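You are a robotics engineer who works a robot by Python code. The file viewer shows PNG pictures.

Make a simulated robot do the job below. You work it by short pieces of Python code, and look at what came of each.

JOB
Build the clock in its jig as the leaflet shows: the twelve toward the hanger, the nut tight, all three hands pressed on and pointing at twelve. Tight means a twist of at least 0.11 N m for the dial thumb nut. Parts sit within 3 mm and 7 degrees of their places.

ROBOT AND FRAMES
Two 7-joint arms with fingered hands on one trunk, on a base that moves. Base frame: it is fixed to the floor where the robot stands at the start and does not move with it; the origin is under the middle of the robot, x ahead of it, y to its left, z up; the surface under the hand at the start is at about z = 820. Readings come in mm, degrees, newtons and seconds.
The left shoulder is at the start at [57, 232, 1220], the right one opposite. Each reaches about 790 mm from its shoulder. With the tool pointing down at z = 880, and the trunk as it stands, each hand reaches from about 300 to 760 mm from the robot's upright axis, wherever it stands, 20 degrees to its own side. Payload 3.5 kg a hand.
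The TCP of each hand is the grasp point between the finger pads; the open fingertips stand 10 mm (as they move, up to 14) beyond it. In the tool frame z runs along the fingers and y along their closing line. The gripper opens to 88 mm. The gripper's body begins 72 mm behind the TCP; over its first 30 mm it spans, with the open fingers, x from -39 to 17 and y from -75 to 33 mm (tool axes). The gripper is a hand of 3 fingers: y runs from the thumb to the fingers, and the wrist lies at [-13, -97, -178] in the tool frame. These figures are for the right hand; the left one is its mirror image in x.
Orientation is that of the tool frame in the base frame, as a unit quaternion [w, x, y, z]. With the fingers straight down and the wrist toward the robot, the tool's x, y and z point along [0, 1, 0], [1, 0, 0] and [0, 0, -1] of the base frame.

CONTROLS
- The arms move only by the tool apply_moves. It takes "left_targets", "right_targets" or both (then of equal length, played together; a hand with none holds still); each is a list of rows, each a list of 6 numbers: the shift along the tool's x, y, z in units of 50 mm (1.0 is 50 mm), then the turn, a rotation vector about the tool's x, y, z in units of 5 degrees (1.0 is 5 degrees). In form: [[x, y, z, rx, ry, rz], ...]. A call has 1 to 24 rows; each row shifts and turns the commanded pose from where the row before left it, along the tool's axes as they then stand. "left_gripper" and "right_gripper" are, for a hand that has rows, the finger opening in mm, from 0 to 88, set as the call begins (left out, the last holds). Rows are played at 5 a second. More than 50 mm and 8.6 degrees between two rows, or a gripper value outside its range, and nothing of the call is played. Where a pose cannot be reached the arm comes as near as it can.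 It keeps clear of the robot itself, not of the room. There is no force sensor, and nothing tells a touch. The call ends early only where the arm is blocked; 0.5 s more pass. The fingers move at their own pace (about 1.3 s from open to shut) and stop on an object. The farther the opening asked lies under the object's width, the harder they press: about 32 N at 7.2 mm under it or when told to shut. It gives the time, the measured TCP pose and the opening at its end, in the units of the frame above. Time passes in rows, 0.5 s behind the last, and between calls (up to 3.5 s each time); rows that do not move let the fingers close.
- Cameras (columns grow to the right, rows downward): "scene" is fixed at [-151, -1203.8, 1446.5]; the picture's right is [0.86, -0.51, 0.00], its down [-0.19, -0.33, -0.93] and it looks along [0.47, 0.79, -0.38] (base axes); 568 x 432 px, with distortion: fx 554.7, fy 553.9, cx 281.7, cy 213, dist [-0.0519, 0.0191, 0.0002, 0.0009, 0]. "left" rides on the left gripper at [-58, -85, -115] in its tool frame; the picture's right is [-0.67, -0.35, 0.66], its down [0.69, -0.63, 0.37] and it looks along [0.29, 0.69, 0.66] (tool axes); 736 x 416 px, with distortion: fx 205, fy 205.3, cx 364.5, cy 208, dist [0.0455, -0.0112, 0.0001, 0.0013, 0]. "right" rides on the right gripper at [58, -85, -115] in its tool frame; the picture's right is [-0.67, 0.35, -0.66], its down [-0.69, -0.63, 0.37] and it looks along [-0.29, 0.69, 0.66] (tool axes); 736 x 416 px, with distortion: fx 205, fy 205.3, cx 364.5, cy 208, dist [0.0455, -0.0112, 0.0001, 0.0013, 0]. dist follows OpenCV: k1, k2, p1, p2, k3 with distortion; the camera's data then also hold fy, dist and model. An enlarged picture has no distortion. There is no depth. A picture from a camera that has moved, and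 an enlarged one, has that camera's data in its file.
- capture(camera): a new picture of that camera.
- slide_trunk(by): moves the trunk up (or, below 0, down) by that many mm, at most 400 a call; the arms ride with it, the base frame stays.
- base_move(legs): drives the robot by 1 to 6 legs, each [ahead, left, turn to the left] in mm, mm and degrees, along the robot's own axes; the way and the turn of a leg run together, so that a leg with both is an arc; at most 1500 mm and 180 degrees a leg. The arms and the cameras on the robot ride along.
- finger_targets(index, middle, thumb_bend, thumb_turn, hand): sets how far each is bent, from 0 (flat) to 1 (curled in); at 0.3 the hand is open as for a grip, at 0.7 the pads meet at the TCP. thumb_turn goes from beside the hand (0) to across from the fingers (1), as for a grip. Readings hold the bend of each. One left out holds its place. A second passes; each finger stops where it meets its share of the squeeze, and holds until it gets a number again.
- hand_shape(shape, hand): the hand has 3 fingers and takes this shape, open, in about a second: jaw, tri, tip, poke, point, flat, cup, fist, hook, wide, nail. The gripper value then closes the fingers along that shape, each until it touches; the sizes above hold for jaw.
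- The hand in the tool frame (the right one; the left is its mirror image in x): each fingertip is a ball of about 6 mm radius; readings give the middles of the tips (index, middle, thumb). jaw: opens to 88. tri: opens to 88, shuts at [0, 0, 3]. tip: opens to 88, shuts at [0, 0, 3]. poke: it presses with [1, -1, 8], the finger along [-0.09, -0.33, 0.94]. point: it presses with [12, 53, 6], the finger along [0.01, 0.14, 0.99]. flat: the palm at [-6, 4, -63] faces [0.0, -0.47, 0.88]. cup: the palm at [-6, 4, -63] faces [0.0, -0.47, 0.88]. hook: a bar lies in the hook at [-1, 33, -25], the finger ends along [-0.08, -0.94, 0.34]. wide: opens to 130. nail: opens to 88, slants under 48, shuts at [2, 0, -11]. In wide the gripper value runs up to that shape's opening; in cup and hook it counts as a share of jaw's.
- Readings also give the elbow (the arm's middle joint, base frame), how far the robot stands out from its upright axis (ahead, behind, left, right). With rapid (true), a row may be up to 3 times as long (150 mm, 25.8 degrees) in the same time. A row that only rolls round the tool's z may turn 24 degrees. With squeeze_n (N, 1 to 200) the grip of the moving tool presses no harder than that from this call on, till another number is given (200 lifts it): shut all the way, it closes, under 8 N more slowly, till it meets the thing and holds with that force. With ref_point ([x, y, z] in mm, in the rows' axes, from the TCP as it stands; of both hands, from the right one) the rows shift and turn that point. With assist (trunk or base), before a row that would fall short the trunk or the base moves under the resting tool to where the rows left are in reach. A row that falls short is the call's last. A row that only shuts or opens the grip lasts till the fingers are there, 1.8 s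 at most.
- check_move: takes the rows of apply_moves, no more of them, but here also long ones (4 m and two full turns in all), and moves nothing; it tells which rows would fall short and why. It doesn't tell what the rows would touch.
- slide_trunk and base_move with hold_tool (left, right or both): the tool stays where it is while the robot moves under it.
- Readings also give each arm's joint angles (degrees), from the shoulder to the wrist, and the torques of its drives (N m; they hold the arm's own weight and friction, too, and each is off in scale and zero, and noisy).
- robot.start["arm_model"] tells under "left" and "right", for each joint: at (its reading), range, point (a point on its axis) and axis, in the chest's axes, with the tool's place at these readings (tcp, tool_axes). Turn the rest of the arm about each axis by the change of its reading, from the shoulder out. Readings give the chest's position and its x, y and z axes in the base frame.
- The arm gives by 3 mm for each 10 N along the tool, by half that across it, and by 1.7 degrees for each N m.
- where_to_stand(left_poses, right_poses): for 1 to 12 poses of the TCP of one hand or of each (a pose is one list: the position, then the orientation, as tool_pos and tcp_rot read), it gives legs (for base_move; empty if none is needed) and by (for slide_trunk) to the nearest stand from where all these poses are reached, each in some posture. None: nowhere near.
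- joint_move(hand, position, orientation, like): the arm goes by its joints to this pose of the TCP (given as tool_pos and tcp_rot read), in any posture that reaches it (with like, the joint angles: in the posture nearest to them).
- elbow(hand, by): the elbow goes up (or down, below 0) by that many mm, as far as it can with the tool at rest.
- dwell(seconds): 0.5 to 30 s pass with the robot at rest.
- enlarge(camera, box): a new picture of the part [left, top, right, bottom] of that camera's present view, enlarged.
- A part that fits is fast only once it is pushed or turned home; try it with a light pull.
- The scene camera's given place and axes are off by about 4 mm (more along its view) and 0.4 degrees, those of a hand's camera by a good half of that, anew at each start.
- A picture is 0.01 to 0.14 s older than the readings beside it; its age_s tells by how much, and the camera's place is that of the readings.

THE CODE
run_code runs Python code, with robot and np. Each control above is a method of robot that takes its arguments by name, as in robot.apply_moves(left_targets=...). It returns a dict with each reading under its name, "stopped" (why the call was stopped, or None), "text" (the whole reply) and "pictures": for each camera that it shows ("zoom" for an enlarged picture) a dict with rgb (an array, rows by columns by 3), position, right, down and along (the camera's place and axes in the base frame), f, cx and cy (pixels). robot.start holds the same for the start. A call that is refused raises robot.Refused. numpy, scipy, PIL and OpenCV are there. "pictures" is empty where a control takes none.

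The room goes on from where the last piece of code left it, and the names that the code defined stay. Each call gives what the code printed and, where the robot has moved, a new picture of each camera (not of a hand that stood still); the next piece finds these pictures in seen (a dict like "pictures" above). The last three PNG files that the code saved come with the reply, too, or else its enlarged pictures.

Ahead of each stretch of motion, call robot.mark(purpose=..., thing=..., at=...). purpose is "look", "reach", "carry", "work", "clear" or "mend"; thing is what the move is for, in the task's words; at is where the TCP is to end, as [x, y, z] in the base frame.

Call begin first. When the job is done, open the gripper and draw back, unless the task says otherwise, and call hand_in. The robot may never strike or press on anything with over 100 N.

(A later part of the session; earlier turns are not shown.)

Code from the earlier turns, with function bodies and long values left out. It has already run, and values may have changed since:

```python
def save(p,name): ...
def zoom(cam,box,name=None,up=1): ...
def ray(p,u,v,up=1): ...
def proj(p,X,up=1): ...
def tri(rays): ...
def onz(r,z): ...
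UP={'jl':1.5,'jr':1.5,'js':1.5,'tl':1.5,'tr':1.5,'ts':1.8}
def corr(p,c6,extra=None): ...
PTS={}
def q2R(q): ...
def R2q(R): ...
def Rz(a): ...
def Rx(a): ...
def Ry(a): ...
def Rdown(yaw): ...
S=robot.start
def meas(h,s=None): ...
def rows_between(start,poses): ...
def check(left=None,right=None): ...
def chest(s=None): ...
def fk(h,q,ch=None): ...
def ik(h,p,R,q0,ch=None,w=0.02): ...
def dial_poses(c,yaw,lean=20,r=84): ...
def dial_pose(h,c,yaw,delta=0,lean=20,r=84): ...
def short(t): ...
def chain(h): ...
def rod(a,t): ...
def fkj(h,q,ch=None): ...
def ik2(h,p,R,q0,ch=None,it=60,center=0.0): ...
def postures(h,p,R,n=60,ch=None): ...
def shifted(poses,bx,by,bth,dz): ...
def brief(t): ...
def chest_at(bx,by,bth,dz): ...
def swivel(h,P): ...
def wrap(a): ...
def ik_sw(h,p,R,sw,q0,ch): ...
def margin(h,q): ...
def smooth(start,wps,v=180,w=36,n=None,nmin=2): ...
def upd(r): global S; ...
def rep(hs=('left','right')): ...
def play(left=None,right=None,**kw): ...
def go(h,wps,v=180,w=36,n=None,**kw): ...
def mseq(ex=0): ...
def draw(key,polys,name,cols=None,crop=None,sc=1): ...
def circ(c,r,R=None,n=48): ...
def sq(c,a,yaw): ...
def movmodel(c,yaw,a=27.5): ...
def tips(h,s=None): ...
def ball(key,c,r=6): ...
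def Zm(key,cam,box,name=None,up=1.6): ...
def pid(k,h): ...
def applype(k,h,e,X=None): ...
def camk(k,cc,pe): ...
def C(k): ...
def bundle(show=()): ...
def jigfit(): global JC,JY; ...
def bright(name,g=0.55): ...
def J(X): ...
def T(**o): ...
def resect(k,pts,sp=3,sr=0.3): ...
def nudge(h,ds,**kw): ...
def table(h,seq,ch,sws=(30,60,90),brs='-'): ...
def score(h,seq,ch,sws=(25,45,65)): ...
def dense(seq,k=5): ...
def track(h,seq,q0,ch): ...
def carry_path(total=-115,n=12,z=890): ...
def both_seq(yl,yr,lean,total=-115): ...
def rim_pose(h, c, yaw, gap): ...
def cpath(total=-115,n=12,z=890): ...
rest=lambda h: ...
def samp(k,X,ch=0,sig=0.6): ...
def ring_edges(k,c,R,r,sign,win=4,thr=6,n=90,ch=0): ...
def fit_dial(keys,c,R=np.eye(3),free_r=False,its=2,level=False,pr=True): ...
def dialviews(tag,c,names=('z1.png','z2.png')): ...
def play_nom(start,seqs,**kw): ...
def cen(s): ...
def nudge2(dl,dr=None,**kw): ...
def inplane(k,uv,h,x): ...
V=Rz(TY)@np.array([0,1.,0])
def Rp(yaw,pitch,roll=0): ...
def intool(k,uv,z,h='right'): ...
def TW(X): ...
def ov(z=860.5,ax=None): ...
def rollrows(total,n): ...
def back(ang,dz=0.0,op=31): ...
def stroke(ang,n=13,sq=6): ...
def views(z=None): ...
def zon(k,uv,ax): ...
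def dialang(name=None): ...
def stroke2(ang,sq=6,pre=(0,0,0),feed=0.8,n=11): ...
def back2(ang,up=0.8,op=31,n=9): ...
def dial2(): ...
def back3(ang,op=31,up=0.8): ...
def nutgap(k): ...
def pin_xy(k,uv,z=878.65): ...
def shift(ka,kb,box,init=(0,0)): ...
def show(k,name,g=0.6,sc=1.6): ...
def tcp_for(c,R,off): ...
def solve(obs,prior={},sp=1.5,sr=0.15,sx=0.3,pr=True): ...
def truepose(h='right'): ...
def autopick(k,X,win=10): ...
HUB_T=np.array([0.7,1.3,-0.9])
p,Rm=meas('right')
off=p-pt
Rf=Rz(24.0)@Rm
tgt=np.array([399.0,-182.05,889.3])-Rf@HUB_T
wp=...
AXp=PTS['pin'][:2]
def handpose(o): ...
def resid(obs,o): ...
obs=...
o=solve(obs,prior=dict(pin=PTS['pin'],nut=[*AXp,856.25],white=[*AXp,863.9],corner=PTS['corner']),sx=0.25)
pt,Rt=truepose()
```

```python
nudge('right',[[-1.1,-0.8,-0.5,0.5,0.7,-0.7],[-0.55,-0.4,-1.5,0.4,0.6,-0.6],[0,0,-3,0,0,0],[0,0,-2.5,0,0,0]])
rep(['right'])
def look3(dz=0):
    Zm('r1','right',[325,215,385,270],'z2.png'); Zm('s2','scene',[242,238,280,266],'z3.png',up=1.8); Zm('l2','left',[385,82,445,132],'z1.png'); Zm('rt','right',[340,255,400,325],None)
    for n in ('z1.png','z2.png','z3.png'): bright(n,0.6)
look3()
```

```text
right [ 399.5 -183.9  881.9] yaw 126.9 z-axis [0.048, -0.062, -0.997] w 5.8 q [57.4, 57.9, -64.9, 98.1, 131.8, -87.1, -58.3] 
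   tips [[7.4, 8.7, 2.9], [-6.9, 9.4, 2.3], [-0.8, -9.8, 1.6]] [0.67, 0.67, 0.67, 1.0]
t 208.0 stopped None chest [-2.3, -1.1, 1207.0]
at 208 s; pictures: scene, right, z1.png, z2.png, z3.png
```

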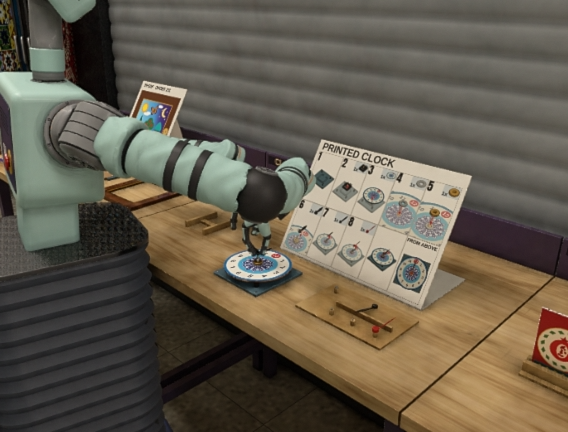

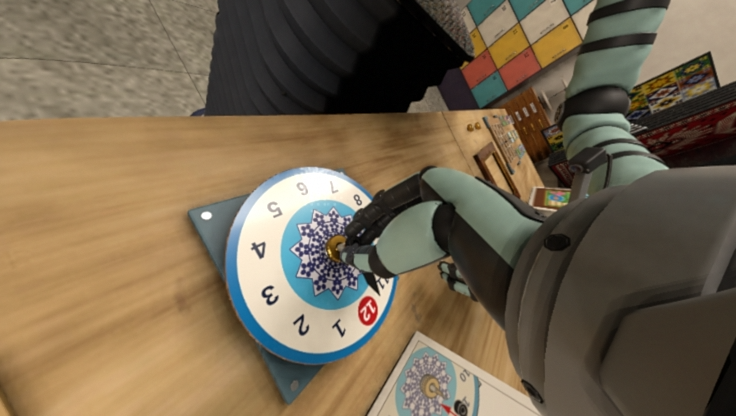

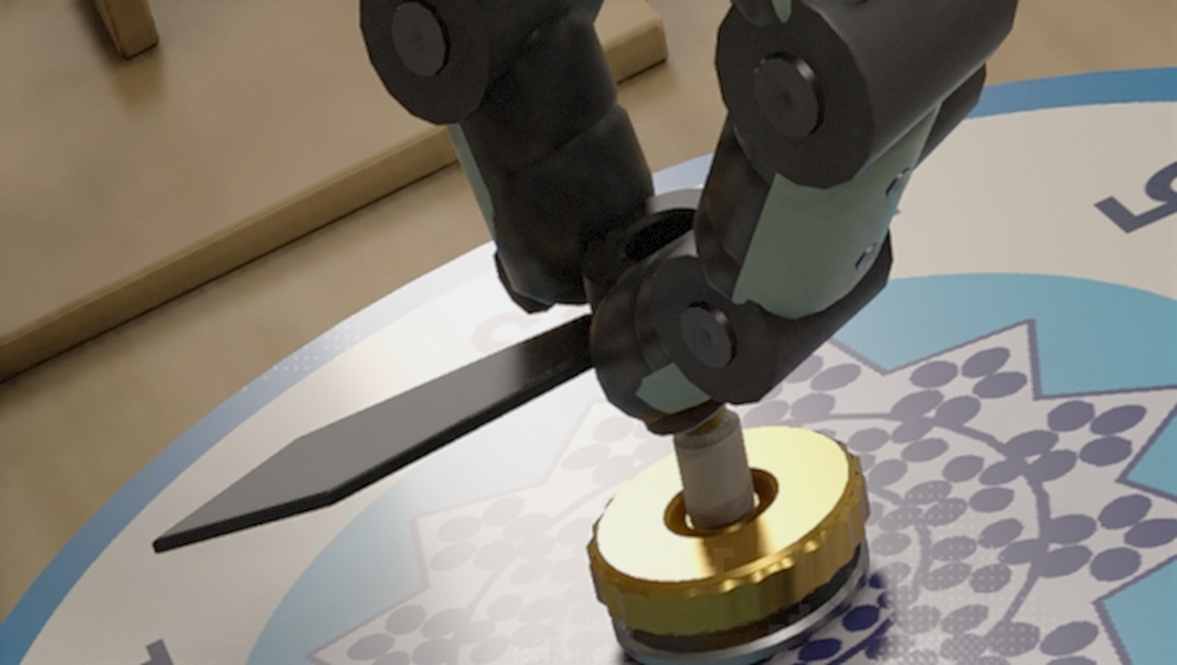

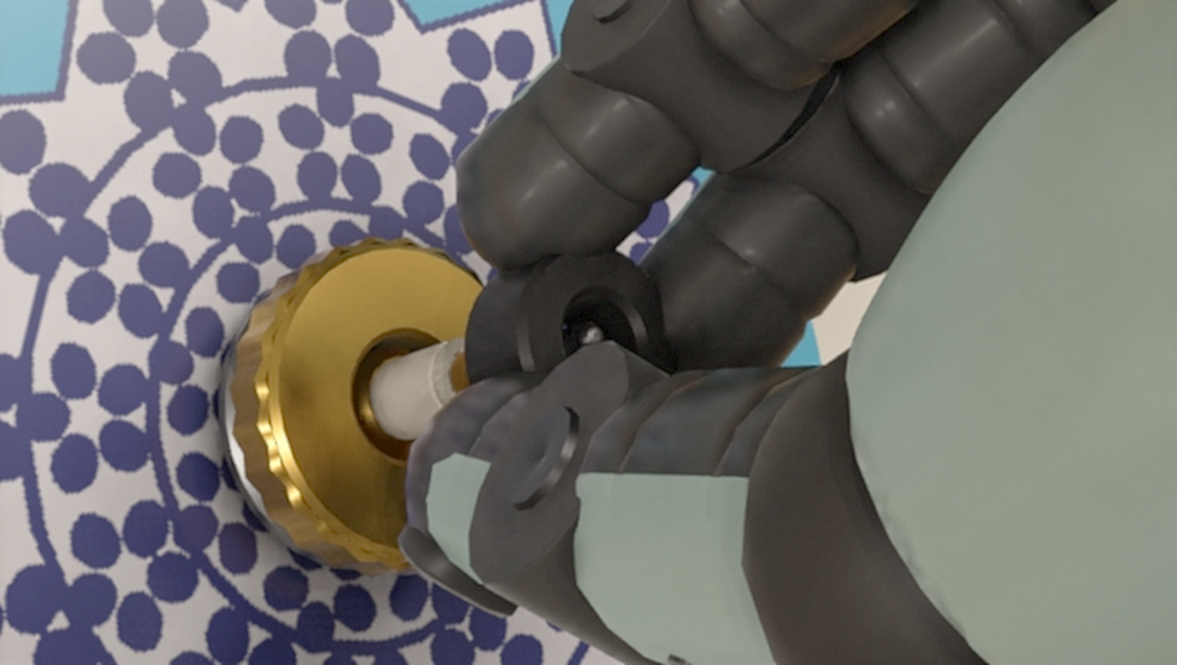

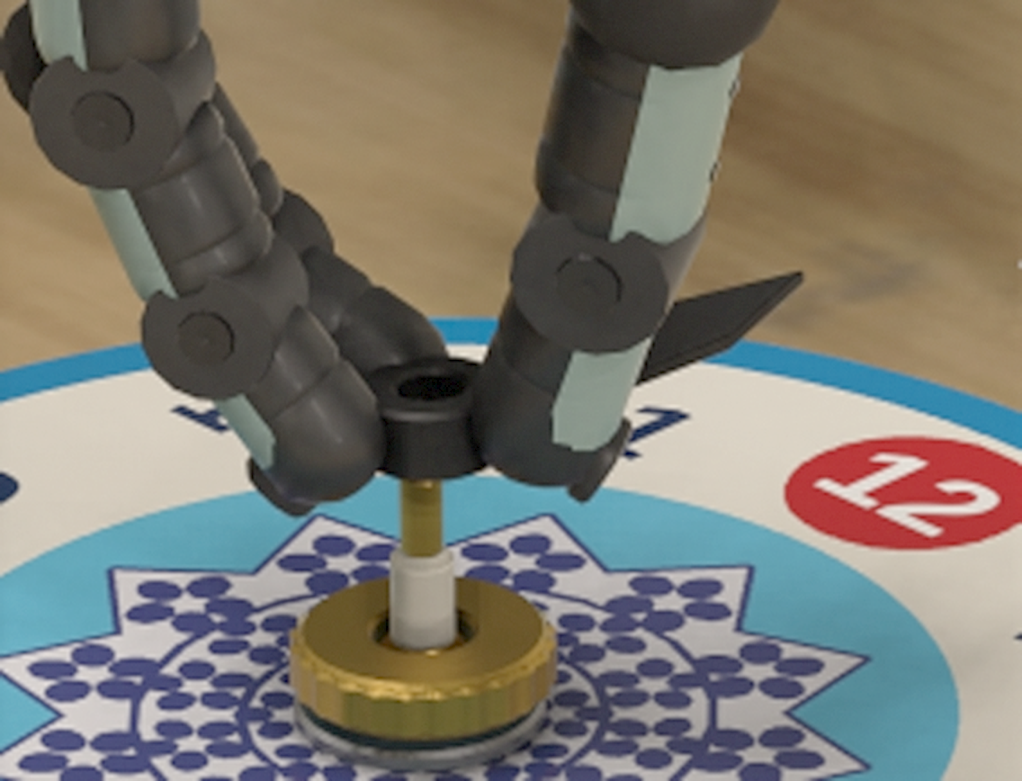

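```python
obs=dict(pin=dict(r1=(594,333)),nut=dict(s2=(423,630),r1=(410,395),l2=(722,502)),white=dict(s2=(422,556),l2=(706,426)),
 tip=dict(l2=(154,541),s2=(802,273),rt=(688,390)),cL=dict(l2=(330,491),rt=(640,198)),cR=dict(l2=(299,438),s2=(735,343),rt=(567,273)),hub=dict(r1=(605,332),s2=(432,387),l2=(663,237)),
 corner=dict(l2=(664,24)))
PRI=dict(pin=PTS['pin'],nut=[*AXp,856.4],white=[*AXp,863.75],corner=PTS['corner'])
o=solve(obs,prior=PRI,sx=0.25); resid(obs,o)
pt,Rt=truepose(); print(pt,Rt.T@(o['hub']-pt)); handpose(o); print('offset',o['hub']-o['pin'])
```

```text
('right', 399.5, -183.9, 881.9) [ 0.98 -0.2  -0.26  0.01  0.07  0.02]
('left', 444.7, -24.8, 868.4) [-0.23  0.7   0.89 -0.02 -0.04  0.06]
{'pin': array([ 399.1 , -182.22,  878.24]), 'nut': array([ 399.08, -182.04,  856.43]), 'white': array([ 399.02, -182.06,  863.66]), 'tip': array([ 443.44, -171.08,  875.27]), 'cL': array([ 428.28, -170.14,  875.22]), 'cR': array([ 431.07, -179.91,  875.3 ]), 'hub': array([ 399.44, -182.96,  880.09]), 'corner': array([ 399.31, -346.46,  824.92])} rms 0.51 max 1.6
pin {'r1': [0.8, -0.6]}
nut {'s2': [1.4, -0.4], 'r1': [-0.5, -2.1], 'l2': [-0.6, 0.8]}
white {'s2': [0.8, -0.9], 'l2': [1.0, 0.2]}
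tip {'l2': [0.7, -0.1], 's2': [2.1, 0.8], 'rt': [1.2, -1.2]}
cL {'l2': [-0.6, 0.0], 'rt': [-0.3, -0.5]}
cR {'l2': [-1.2, -0.1], 's2': [-3.2, -0.6], 'rt': [-1.4, 1.7]}
hub {'r1': [0.0, 2.5], 's2': [-2.3, 0.0], 'l2': [1.0, -0.8]}
corner {'l2': [-0.6, 0.1]}
[ 400.48 -184.1   881.64] [0.15 1.65 1.43]
blade dir 16.0 normal [-0.    0.01  1.  ] hub->tip 15.1 dz -4.82 len 45.6
offset [ 0.34 -0.74  1.85]
at 208 s; pictures: none, as the robot has not moved
```

```python
nudge('right',[[-0.3,0.65,-1.2],[0,0,-3.5],[0,0,-3.3]])
rep(['right']); look3()
```

```text
right [ 398.9 -182.7  873.5] yaw 126.9 z-axis [0.048, -0.062, -0.997] w 6.9 q [56.7, 57.1, -65.0, 97.3, 130.8, -86.5, -58.9] 
   tips [[7.4, 8.7, 2.9], [-6.9, 9.4, 2.3], [0.7, -9.3, 2.1]] [0.67, 0.67, 0.66, 1.0]
t 208.9 stopped None chest [-2.3, -1.1, 1207.0]
at 209 s; pictures: scene, right, z1.png, z2.png, z3.png
```

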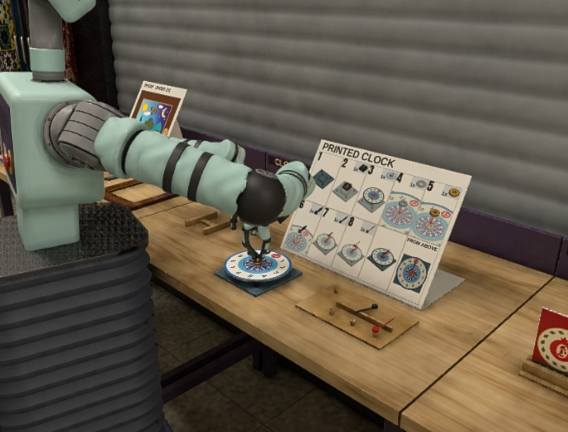

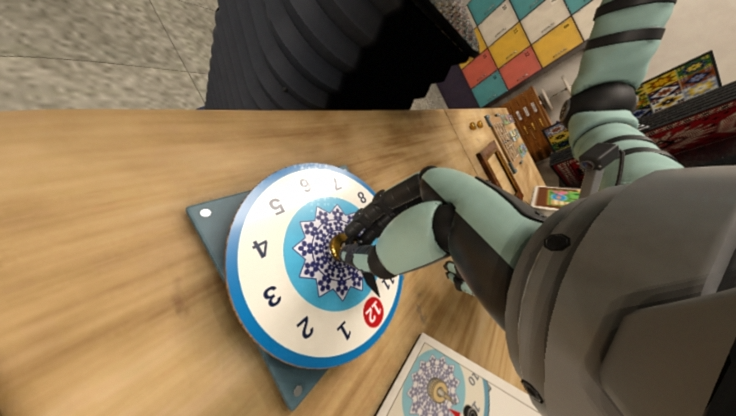

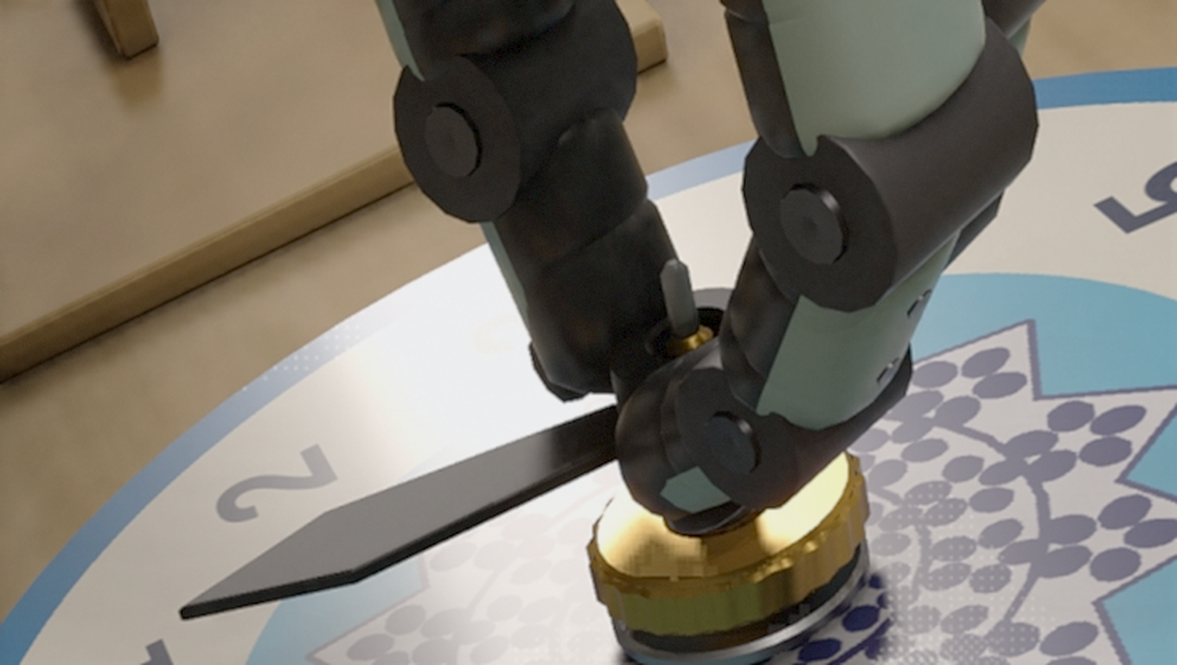

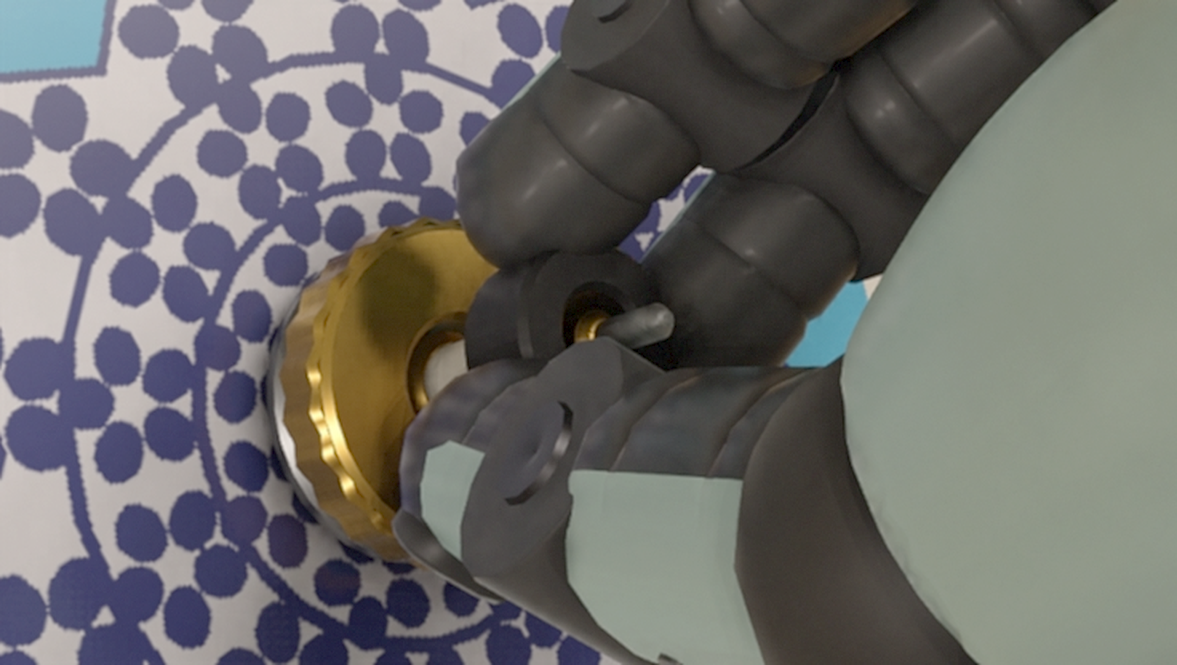

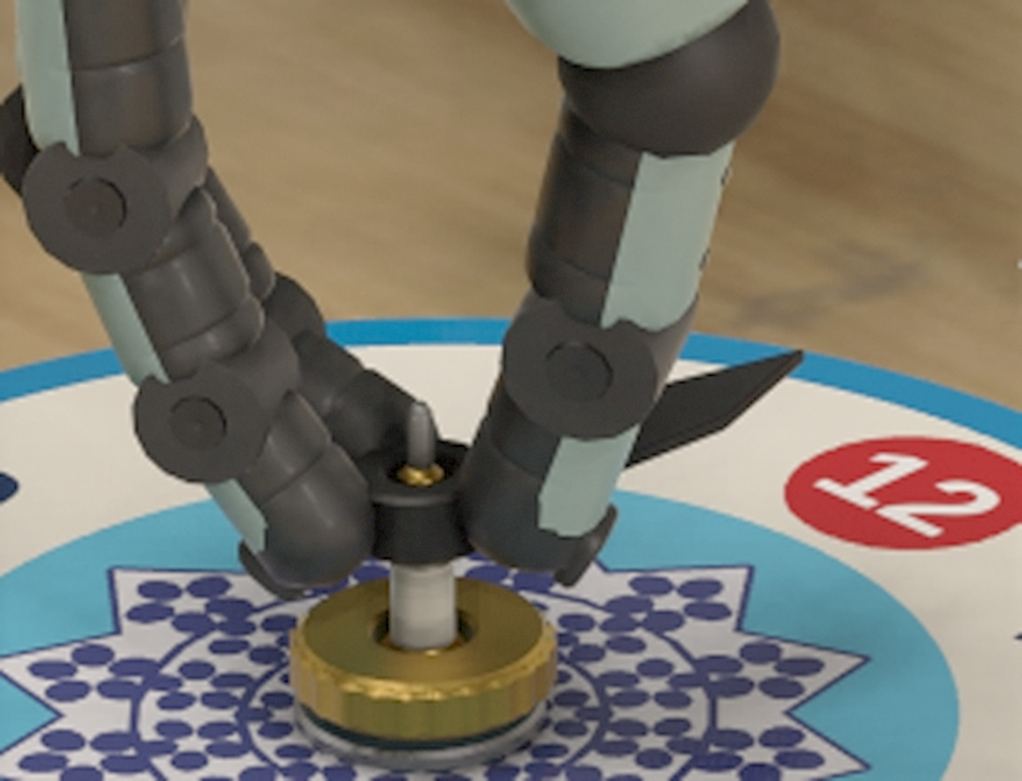

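```python
obs=dict(pin=dict(r1=(666,318),s2=(419,402),l2=(674,260)),nut=dict(s2=(423,630),r1=(463,376)),
 tip=dict(l2=(180,607),s2=(802,351)),cL=dict(l2=(353,571)),cR=dict(l2=(326,511),s2=(727,425)),hub=dict(r1=(608,329),s2=(421,471),l2=(689,336)),
 corner=dict(l2=(664,24)))
show('rt','z2.png')
o=solve({k:v for k,v in obs.items() if k!='cL'},prior=PRI,sx=0.25); pt,Rt=truepose()
print(o['hub']-o['pin'],np.degrees(np.arctan2(*(o['tip']-o['hub'])[1::-1])),(o['tip']-o['hub'])[2],(o['cR']-o['hub'])[2])
```

```text
('right', 398.9, -182.7, 873.5) [ 0.64 -0.32 -0.32  0.   -0.05 -0.  ]
('left', 444.7, -24.9, 868.4) [-0.26 -0.92 -0.48 -0.09  0.04  0.1 ]
{'pin': array([ 399.09, -181.99,  878.23]), 'nut': array([ 398.84, -182.15,  856.42]), 'tip': array([ 442.99, -171.61,  868.12]), 'cR': array([ 430.38, -180.29,  867.64]), 'hub': array([ 398.91, -181.65,  871.81]), 'corner': array([ 399.32, -346.43,  824.84])} rms 0.55 max 1.5
[-0.19  0.33 -6.42] 12.83760560632057 -3.6885519735312755 -4.1714604228451435
at 209 s; pictures: z2.png
```

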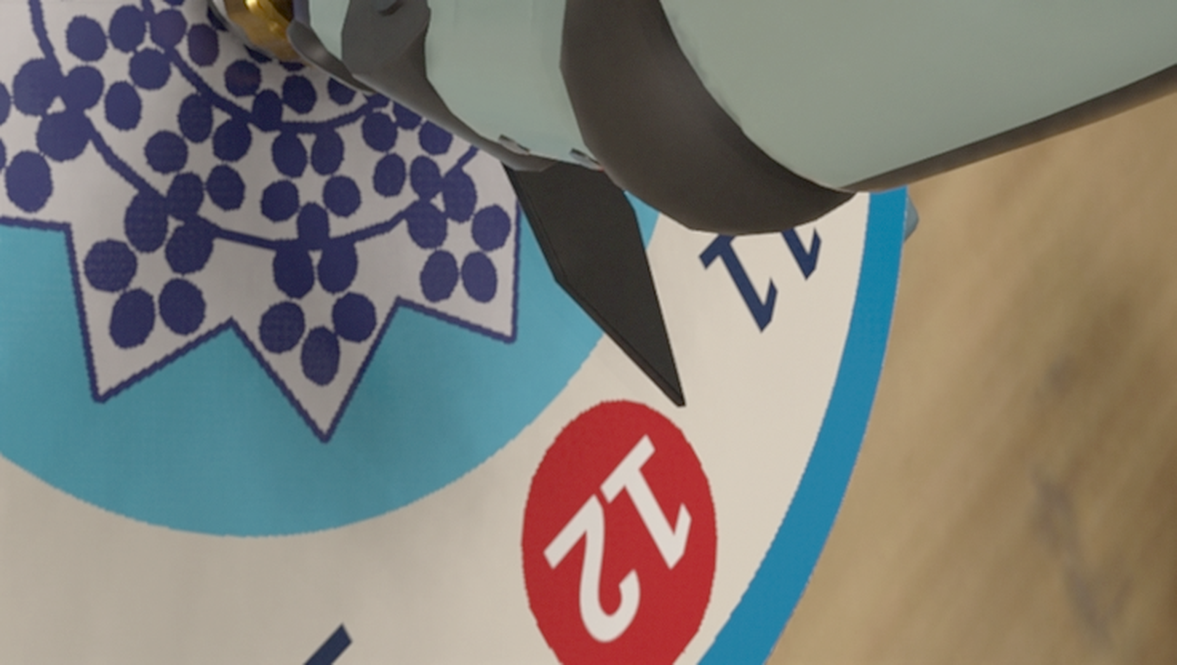

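```python
robot.mark(purpose='work',thing='hour hand',at=[399,-182.5,866])
nudge('right',[[0.1,-0.2,-0.8,*(1.3*V[:2]),2.2],[0,0,-1.5,0,0,0],[0,0,-1.7,0,0,0]],squeeze_n=6)
rep(['right']); look3()
```

```text
right [ 399.7 -183.2  869.6] yaw 129.0 z-axis [0.024, -0.068, -0.997] w 5.1 q [57.4, 55.7, -65.9, 95.0, 132.9, -89.2, -60.0] 
   tips [[8.4, 8.9, 2.5], [-7.3, 9.2, 3.2], [0.9, -9.4, 3.8]] [0.67, 0.67, 0.68, 1.0]
t 210.0 stopped None chest [-2.3, -1.0, 1207.0]
at 210 s; pictures: scene, right, z1.png, z2.png, z3.png
```

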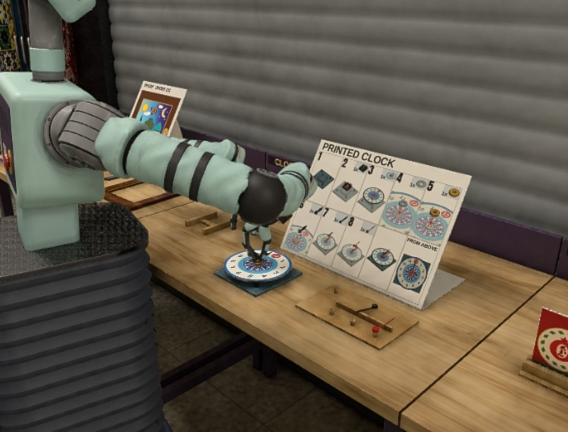

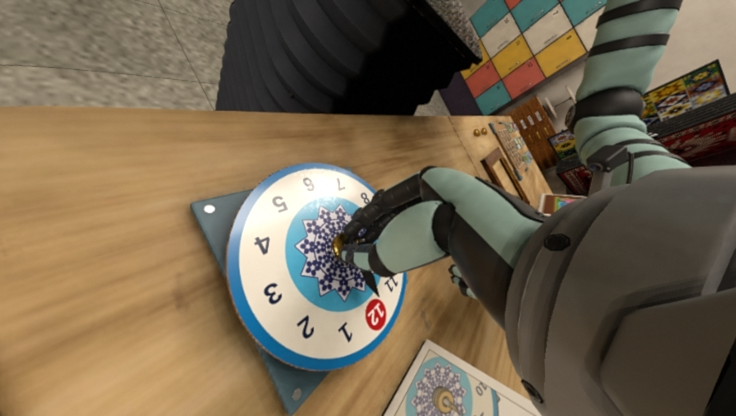

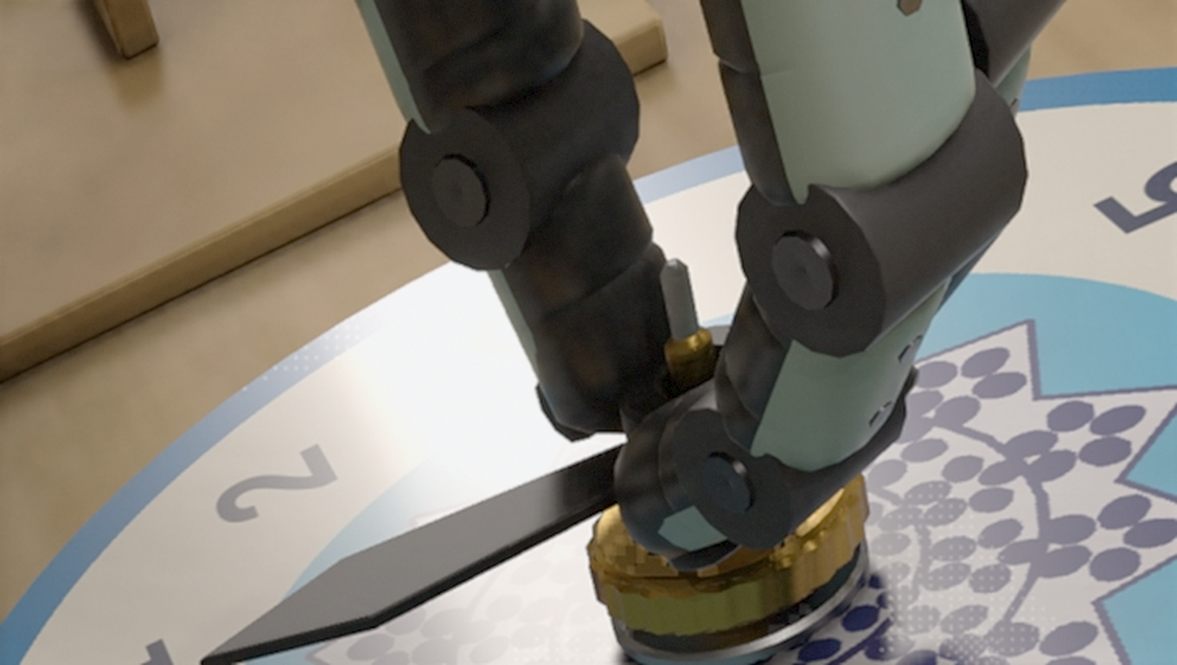

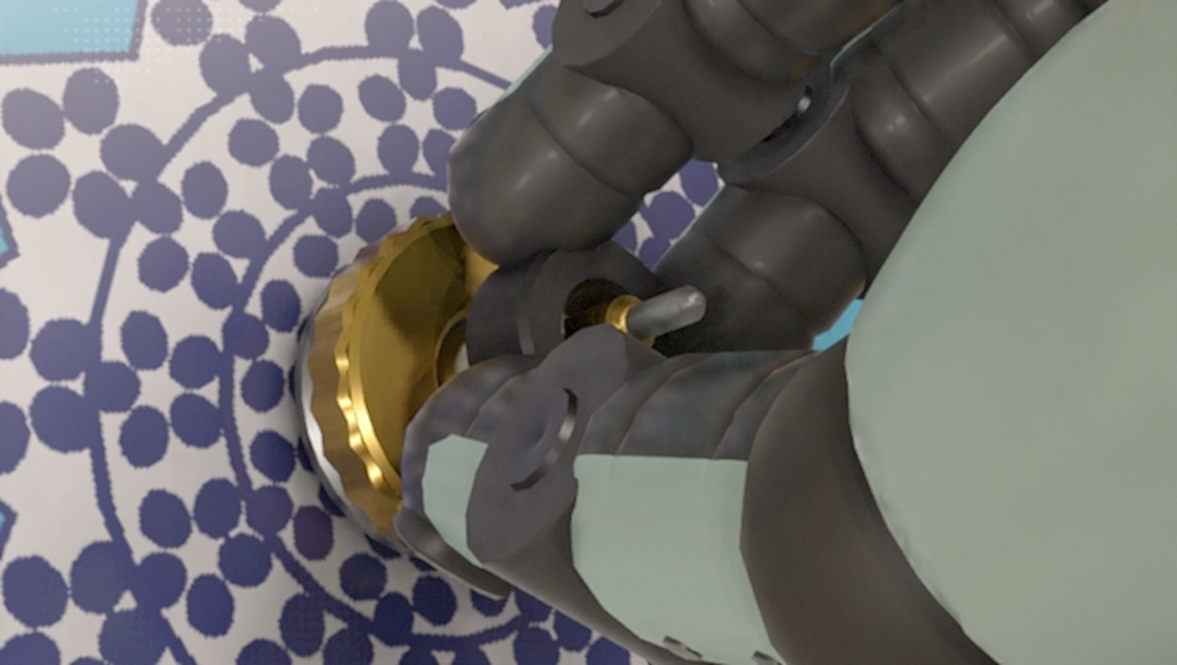

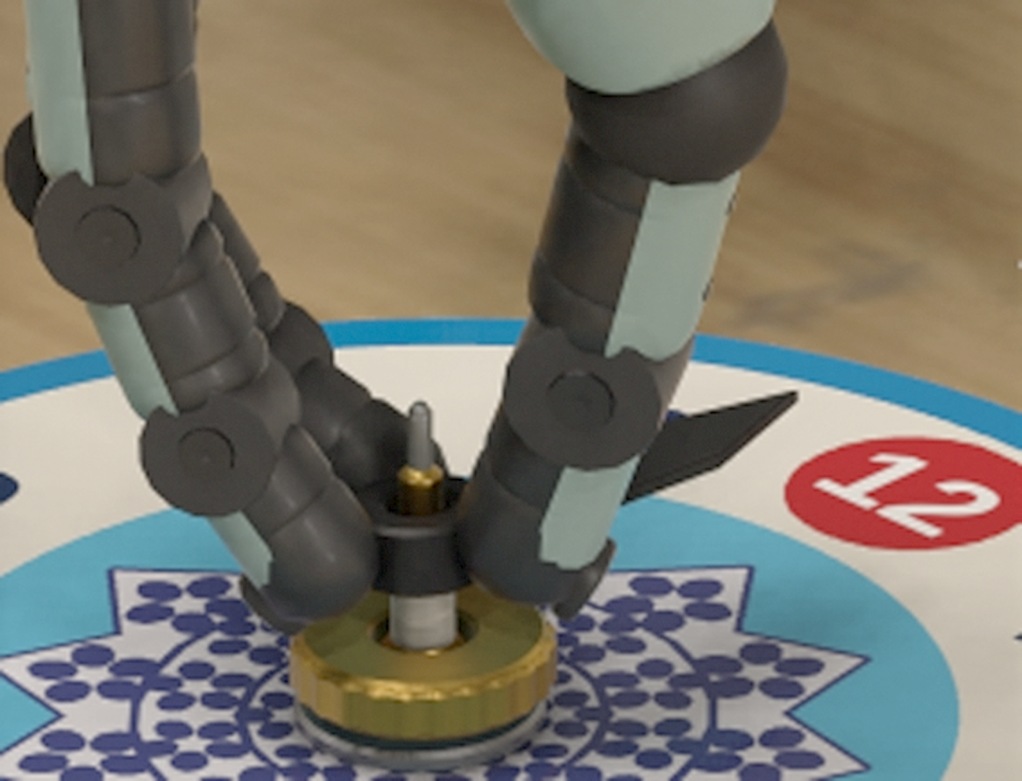

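```python
obs=dict(pin=dict(r1=(697,300),s2=(419,402),l2=(674,260)),nut=dict(s2=(423,630)),tip=dict(l2=(203,659),s2=(797,392)),cR=dict(l2=(346,559),s2=(718,464)),corner=dict(l2=(664,24)))
o=solve(obs,prior=PRI,sx=0.25,pr=False); d=o['tip']-o['pin']; print('heading',np.degrees(np.arctan2(d[1],d[0])),o['tip'],o['cR'],zon('s2',(421,503),AXp))
hd=np.degrees(np.arctan2(d[1],d[0])); corr_=float(np.clip(15.1-hd,-2,2)); corr_=corr_ if abs(corr_)>0.7 else 0
nudge('right',[[0,0,-1.5,0,0,corr_],[0,0,-1.7,0,0,0],[0,0,-1.5,0,0,0]],squeeze_n=9)
rep(['right']); print(S['right_joint torques'])
def look4():
    Zm('r1','right',[325,215,385,270],'z2.png'); Zm('s2','scene',[242,240,280,268],'z3.png',up=1.8); Zm('l2','left',[385,92,445,142],'z1.png'); Zm('rt','right',[340,255,400,325],None)
    for n in ('z1.png','z2.png','z3.png'): bright(n,0.6)
look4()
```

```text
heading 14.443791646534585 [ 442.84 -170.69  863.62] [ 430.   -179.33  863.52] 868.6815233876075
right [ 398.5 -182.8  866.4] yaw 129.0 z-axis [0.024, -0.068, -0.997] w 5.6 q [57.0, 55.5, -65.8, 94.6, 132.6, -89.0, -60.4] 
   tips [[8.3, 7.6, 2.7], [-8.4, 7.1, 2.6], [-0.8, -8.2, 2.0]] [0.69, 0.68, 0.67, 1.0]
t 211.0 stopped None chest [-3.2, -0.3, 1205.9]
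[10.65, 6.14, 4.61, -0.06, -0.28, 0.16, -0.02]
at 211 s; pictures: scene, right, z1.png, z2.png, z3.png
```

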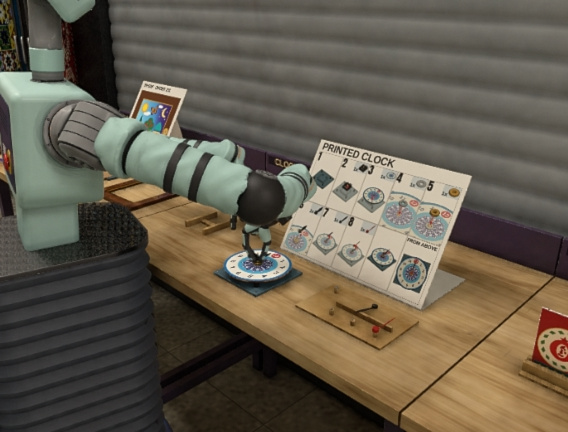

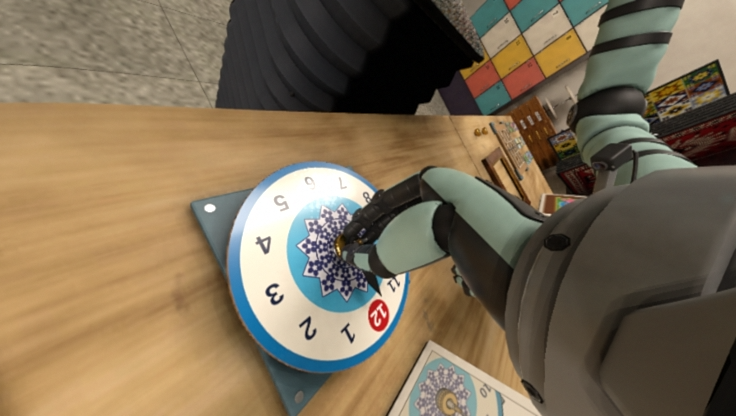

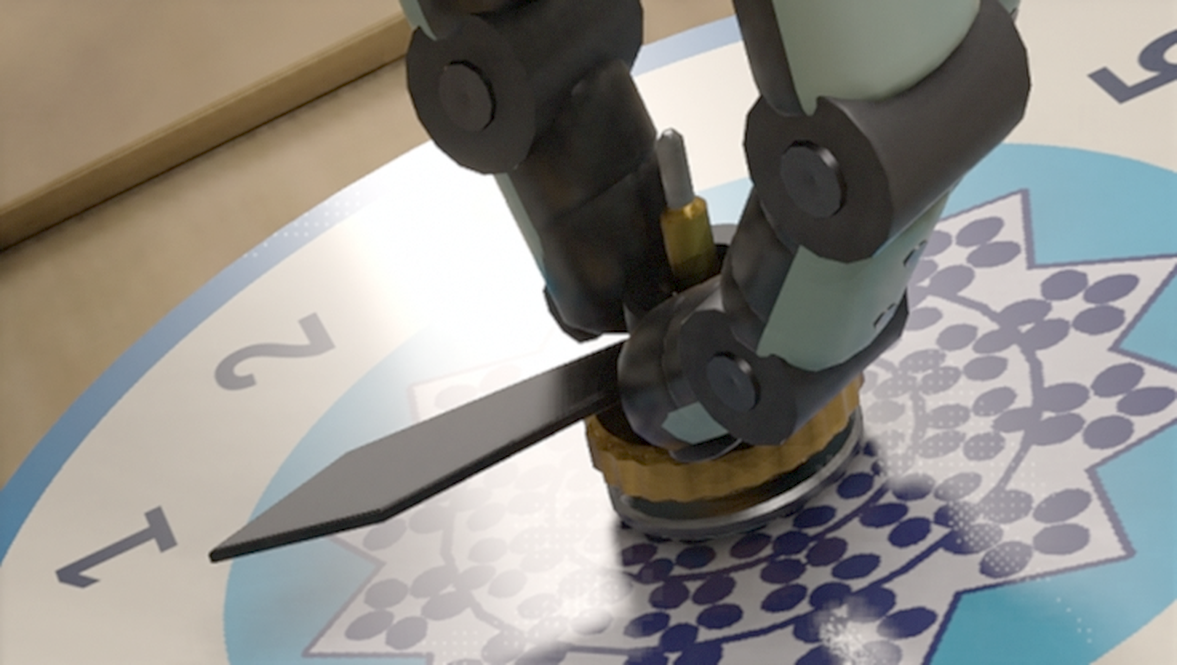

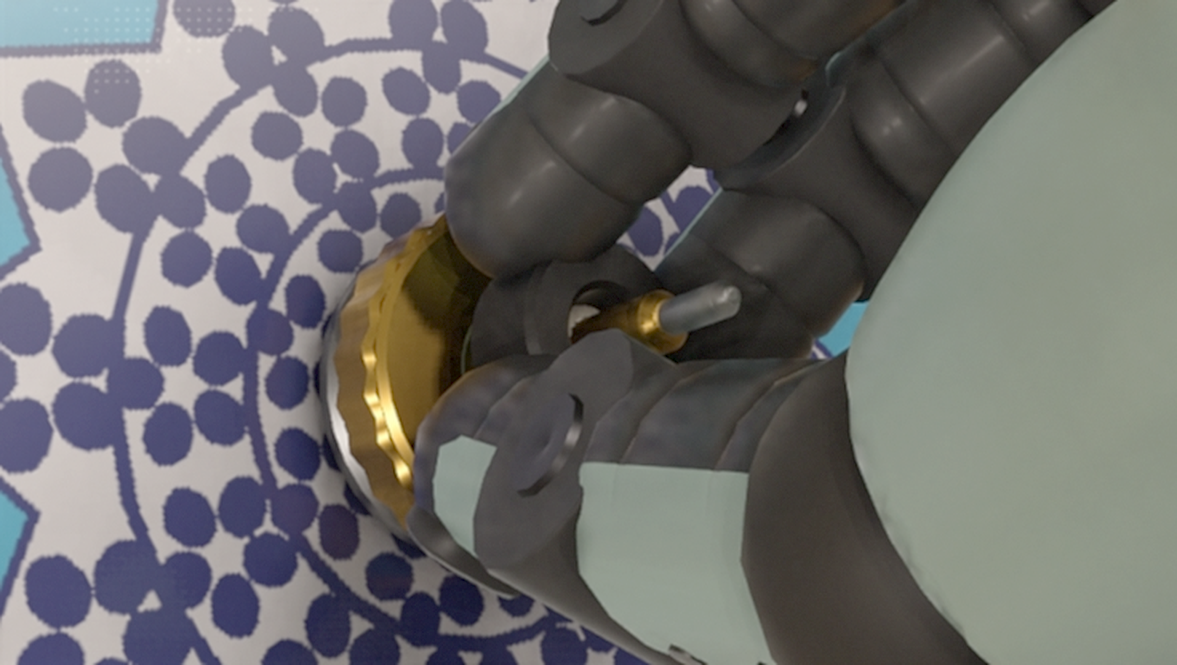

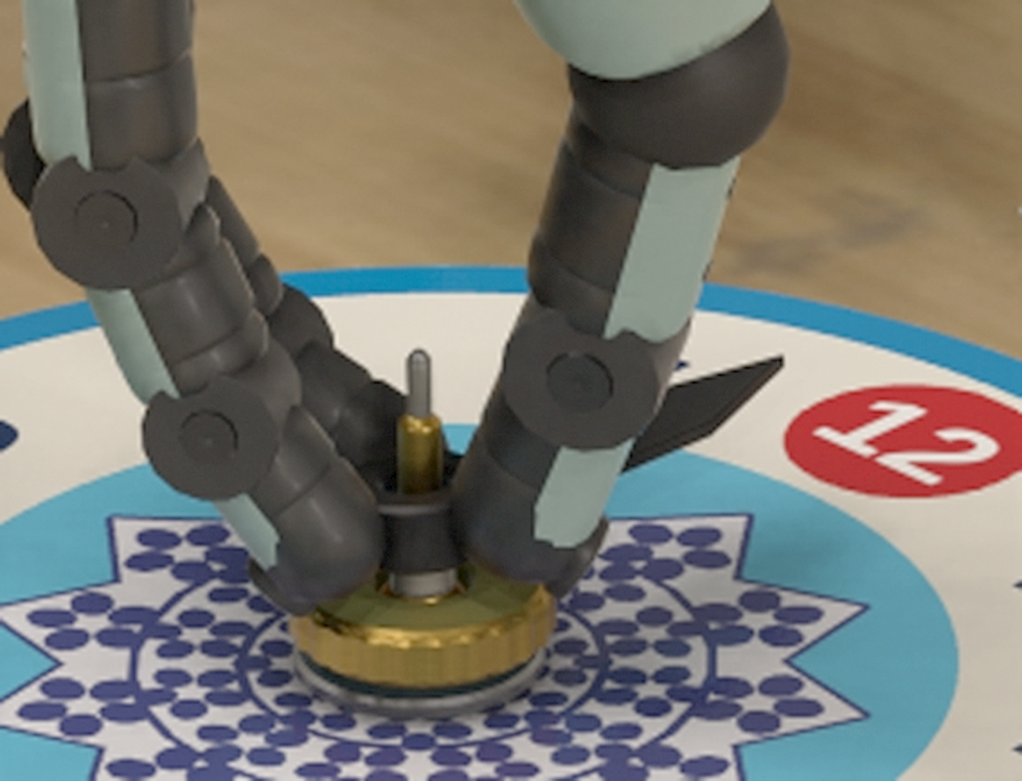

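```python
show('rt','z2.png')
obs=dict(pin=dict(r1=(732,297),s2=(419,350),l2=(668,130)),tip=dict(l2=(210,552),s2=(783,358)),cR=dict(l2=(352,451),s2=(709,432)))
o=solve(obs,prior=PRI,sx=0.25,pr=False); d=o['tip']-o['pin']; print('heading',np.degrees(np.arctan2(d[1],d[0])),o['tip'],o['cR'],zon('s2',(421,479),AXp))
Zm('rd','right',[200,140,440,390],None); Zm('ld','left',[385,75,485,175],None)
fit_dial(['rd'],[*AXp,847.8],its=3); fit_dial(['ld'],[*AXp,847.8]);
```

```text
heading 15.971410737361921 [ 442.08 -169.65  861.51] [ 429.39 -178.76  861.32] 865.8253553541836
['rd'] c [ 398.79 -180.73  846.65] tilt [0.04 0.11] r [46.92 74.12] 12 at [(15.1, 11.1)] n 138 mad 0.09
['ld'] c [ 399.21 -184.16  846.1 ] tilt [-0.02 -0.04] r [46.92 74.12] 12 at [(15.24, 11.0)] n 149 mad 0.08
at 211 s; pictures: z2.png
```

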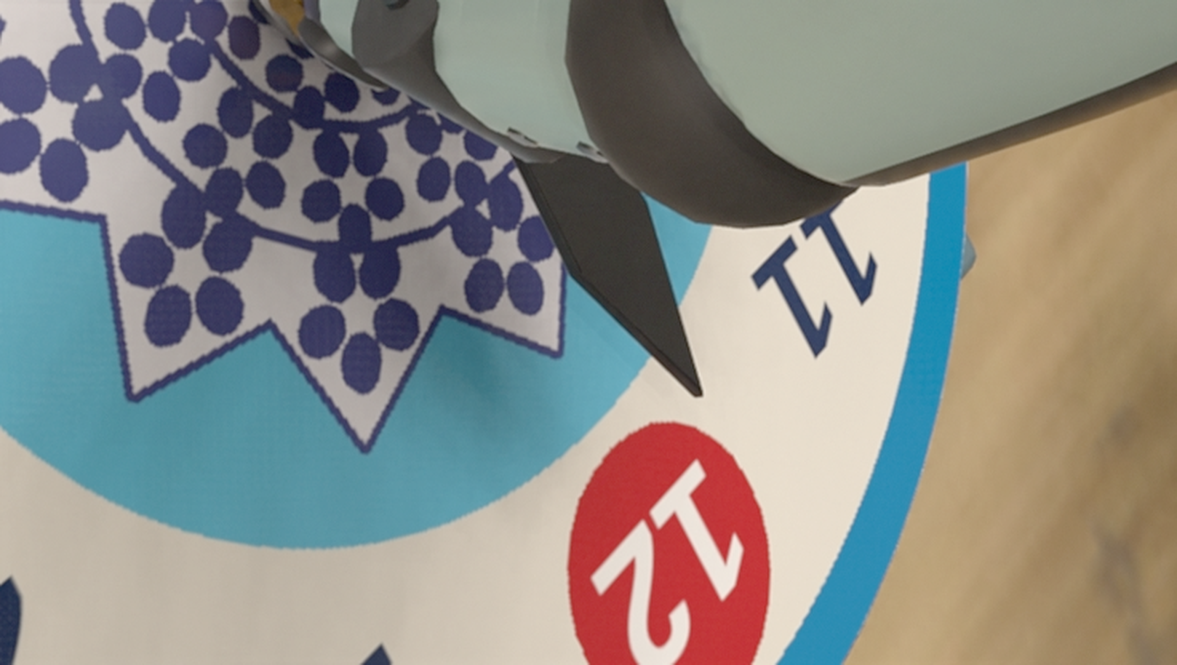

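```python
nudge('right',[[0,0,0],[0,0,4],[0,0,4]],grip=12,squeeze_n=200)
rep(['right']); look4()
```

```text
right [ 399.8 -183.8  874.1] yaw 128.8 z-axis [0.024, -0.068, -0.997] w 12.1 q [57.6, 56.1, -65.7, 95.6, 133.2, -89.3, -59.6] 
   tips [[8.2, 11.7, 3.2], [-7.0, 12.6, 2.4], [0.2, -12.2, 2.8]] [0.65, 0.64, 0.65, 1.0]
t 212.7 stopped None chest [-2.3, -0.3, 1206.3]
at 213 s; pictures: scene, right, z1.png, z2.png, z3.png
```

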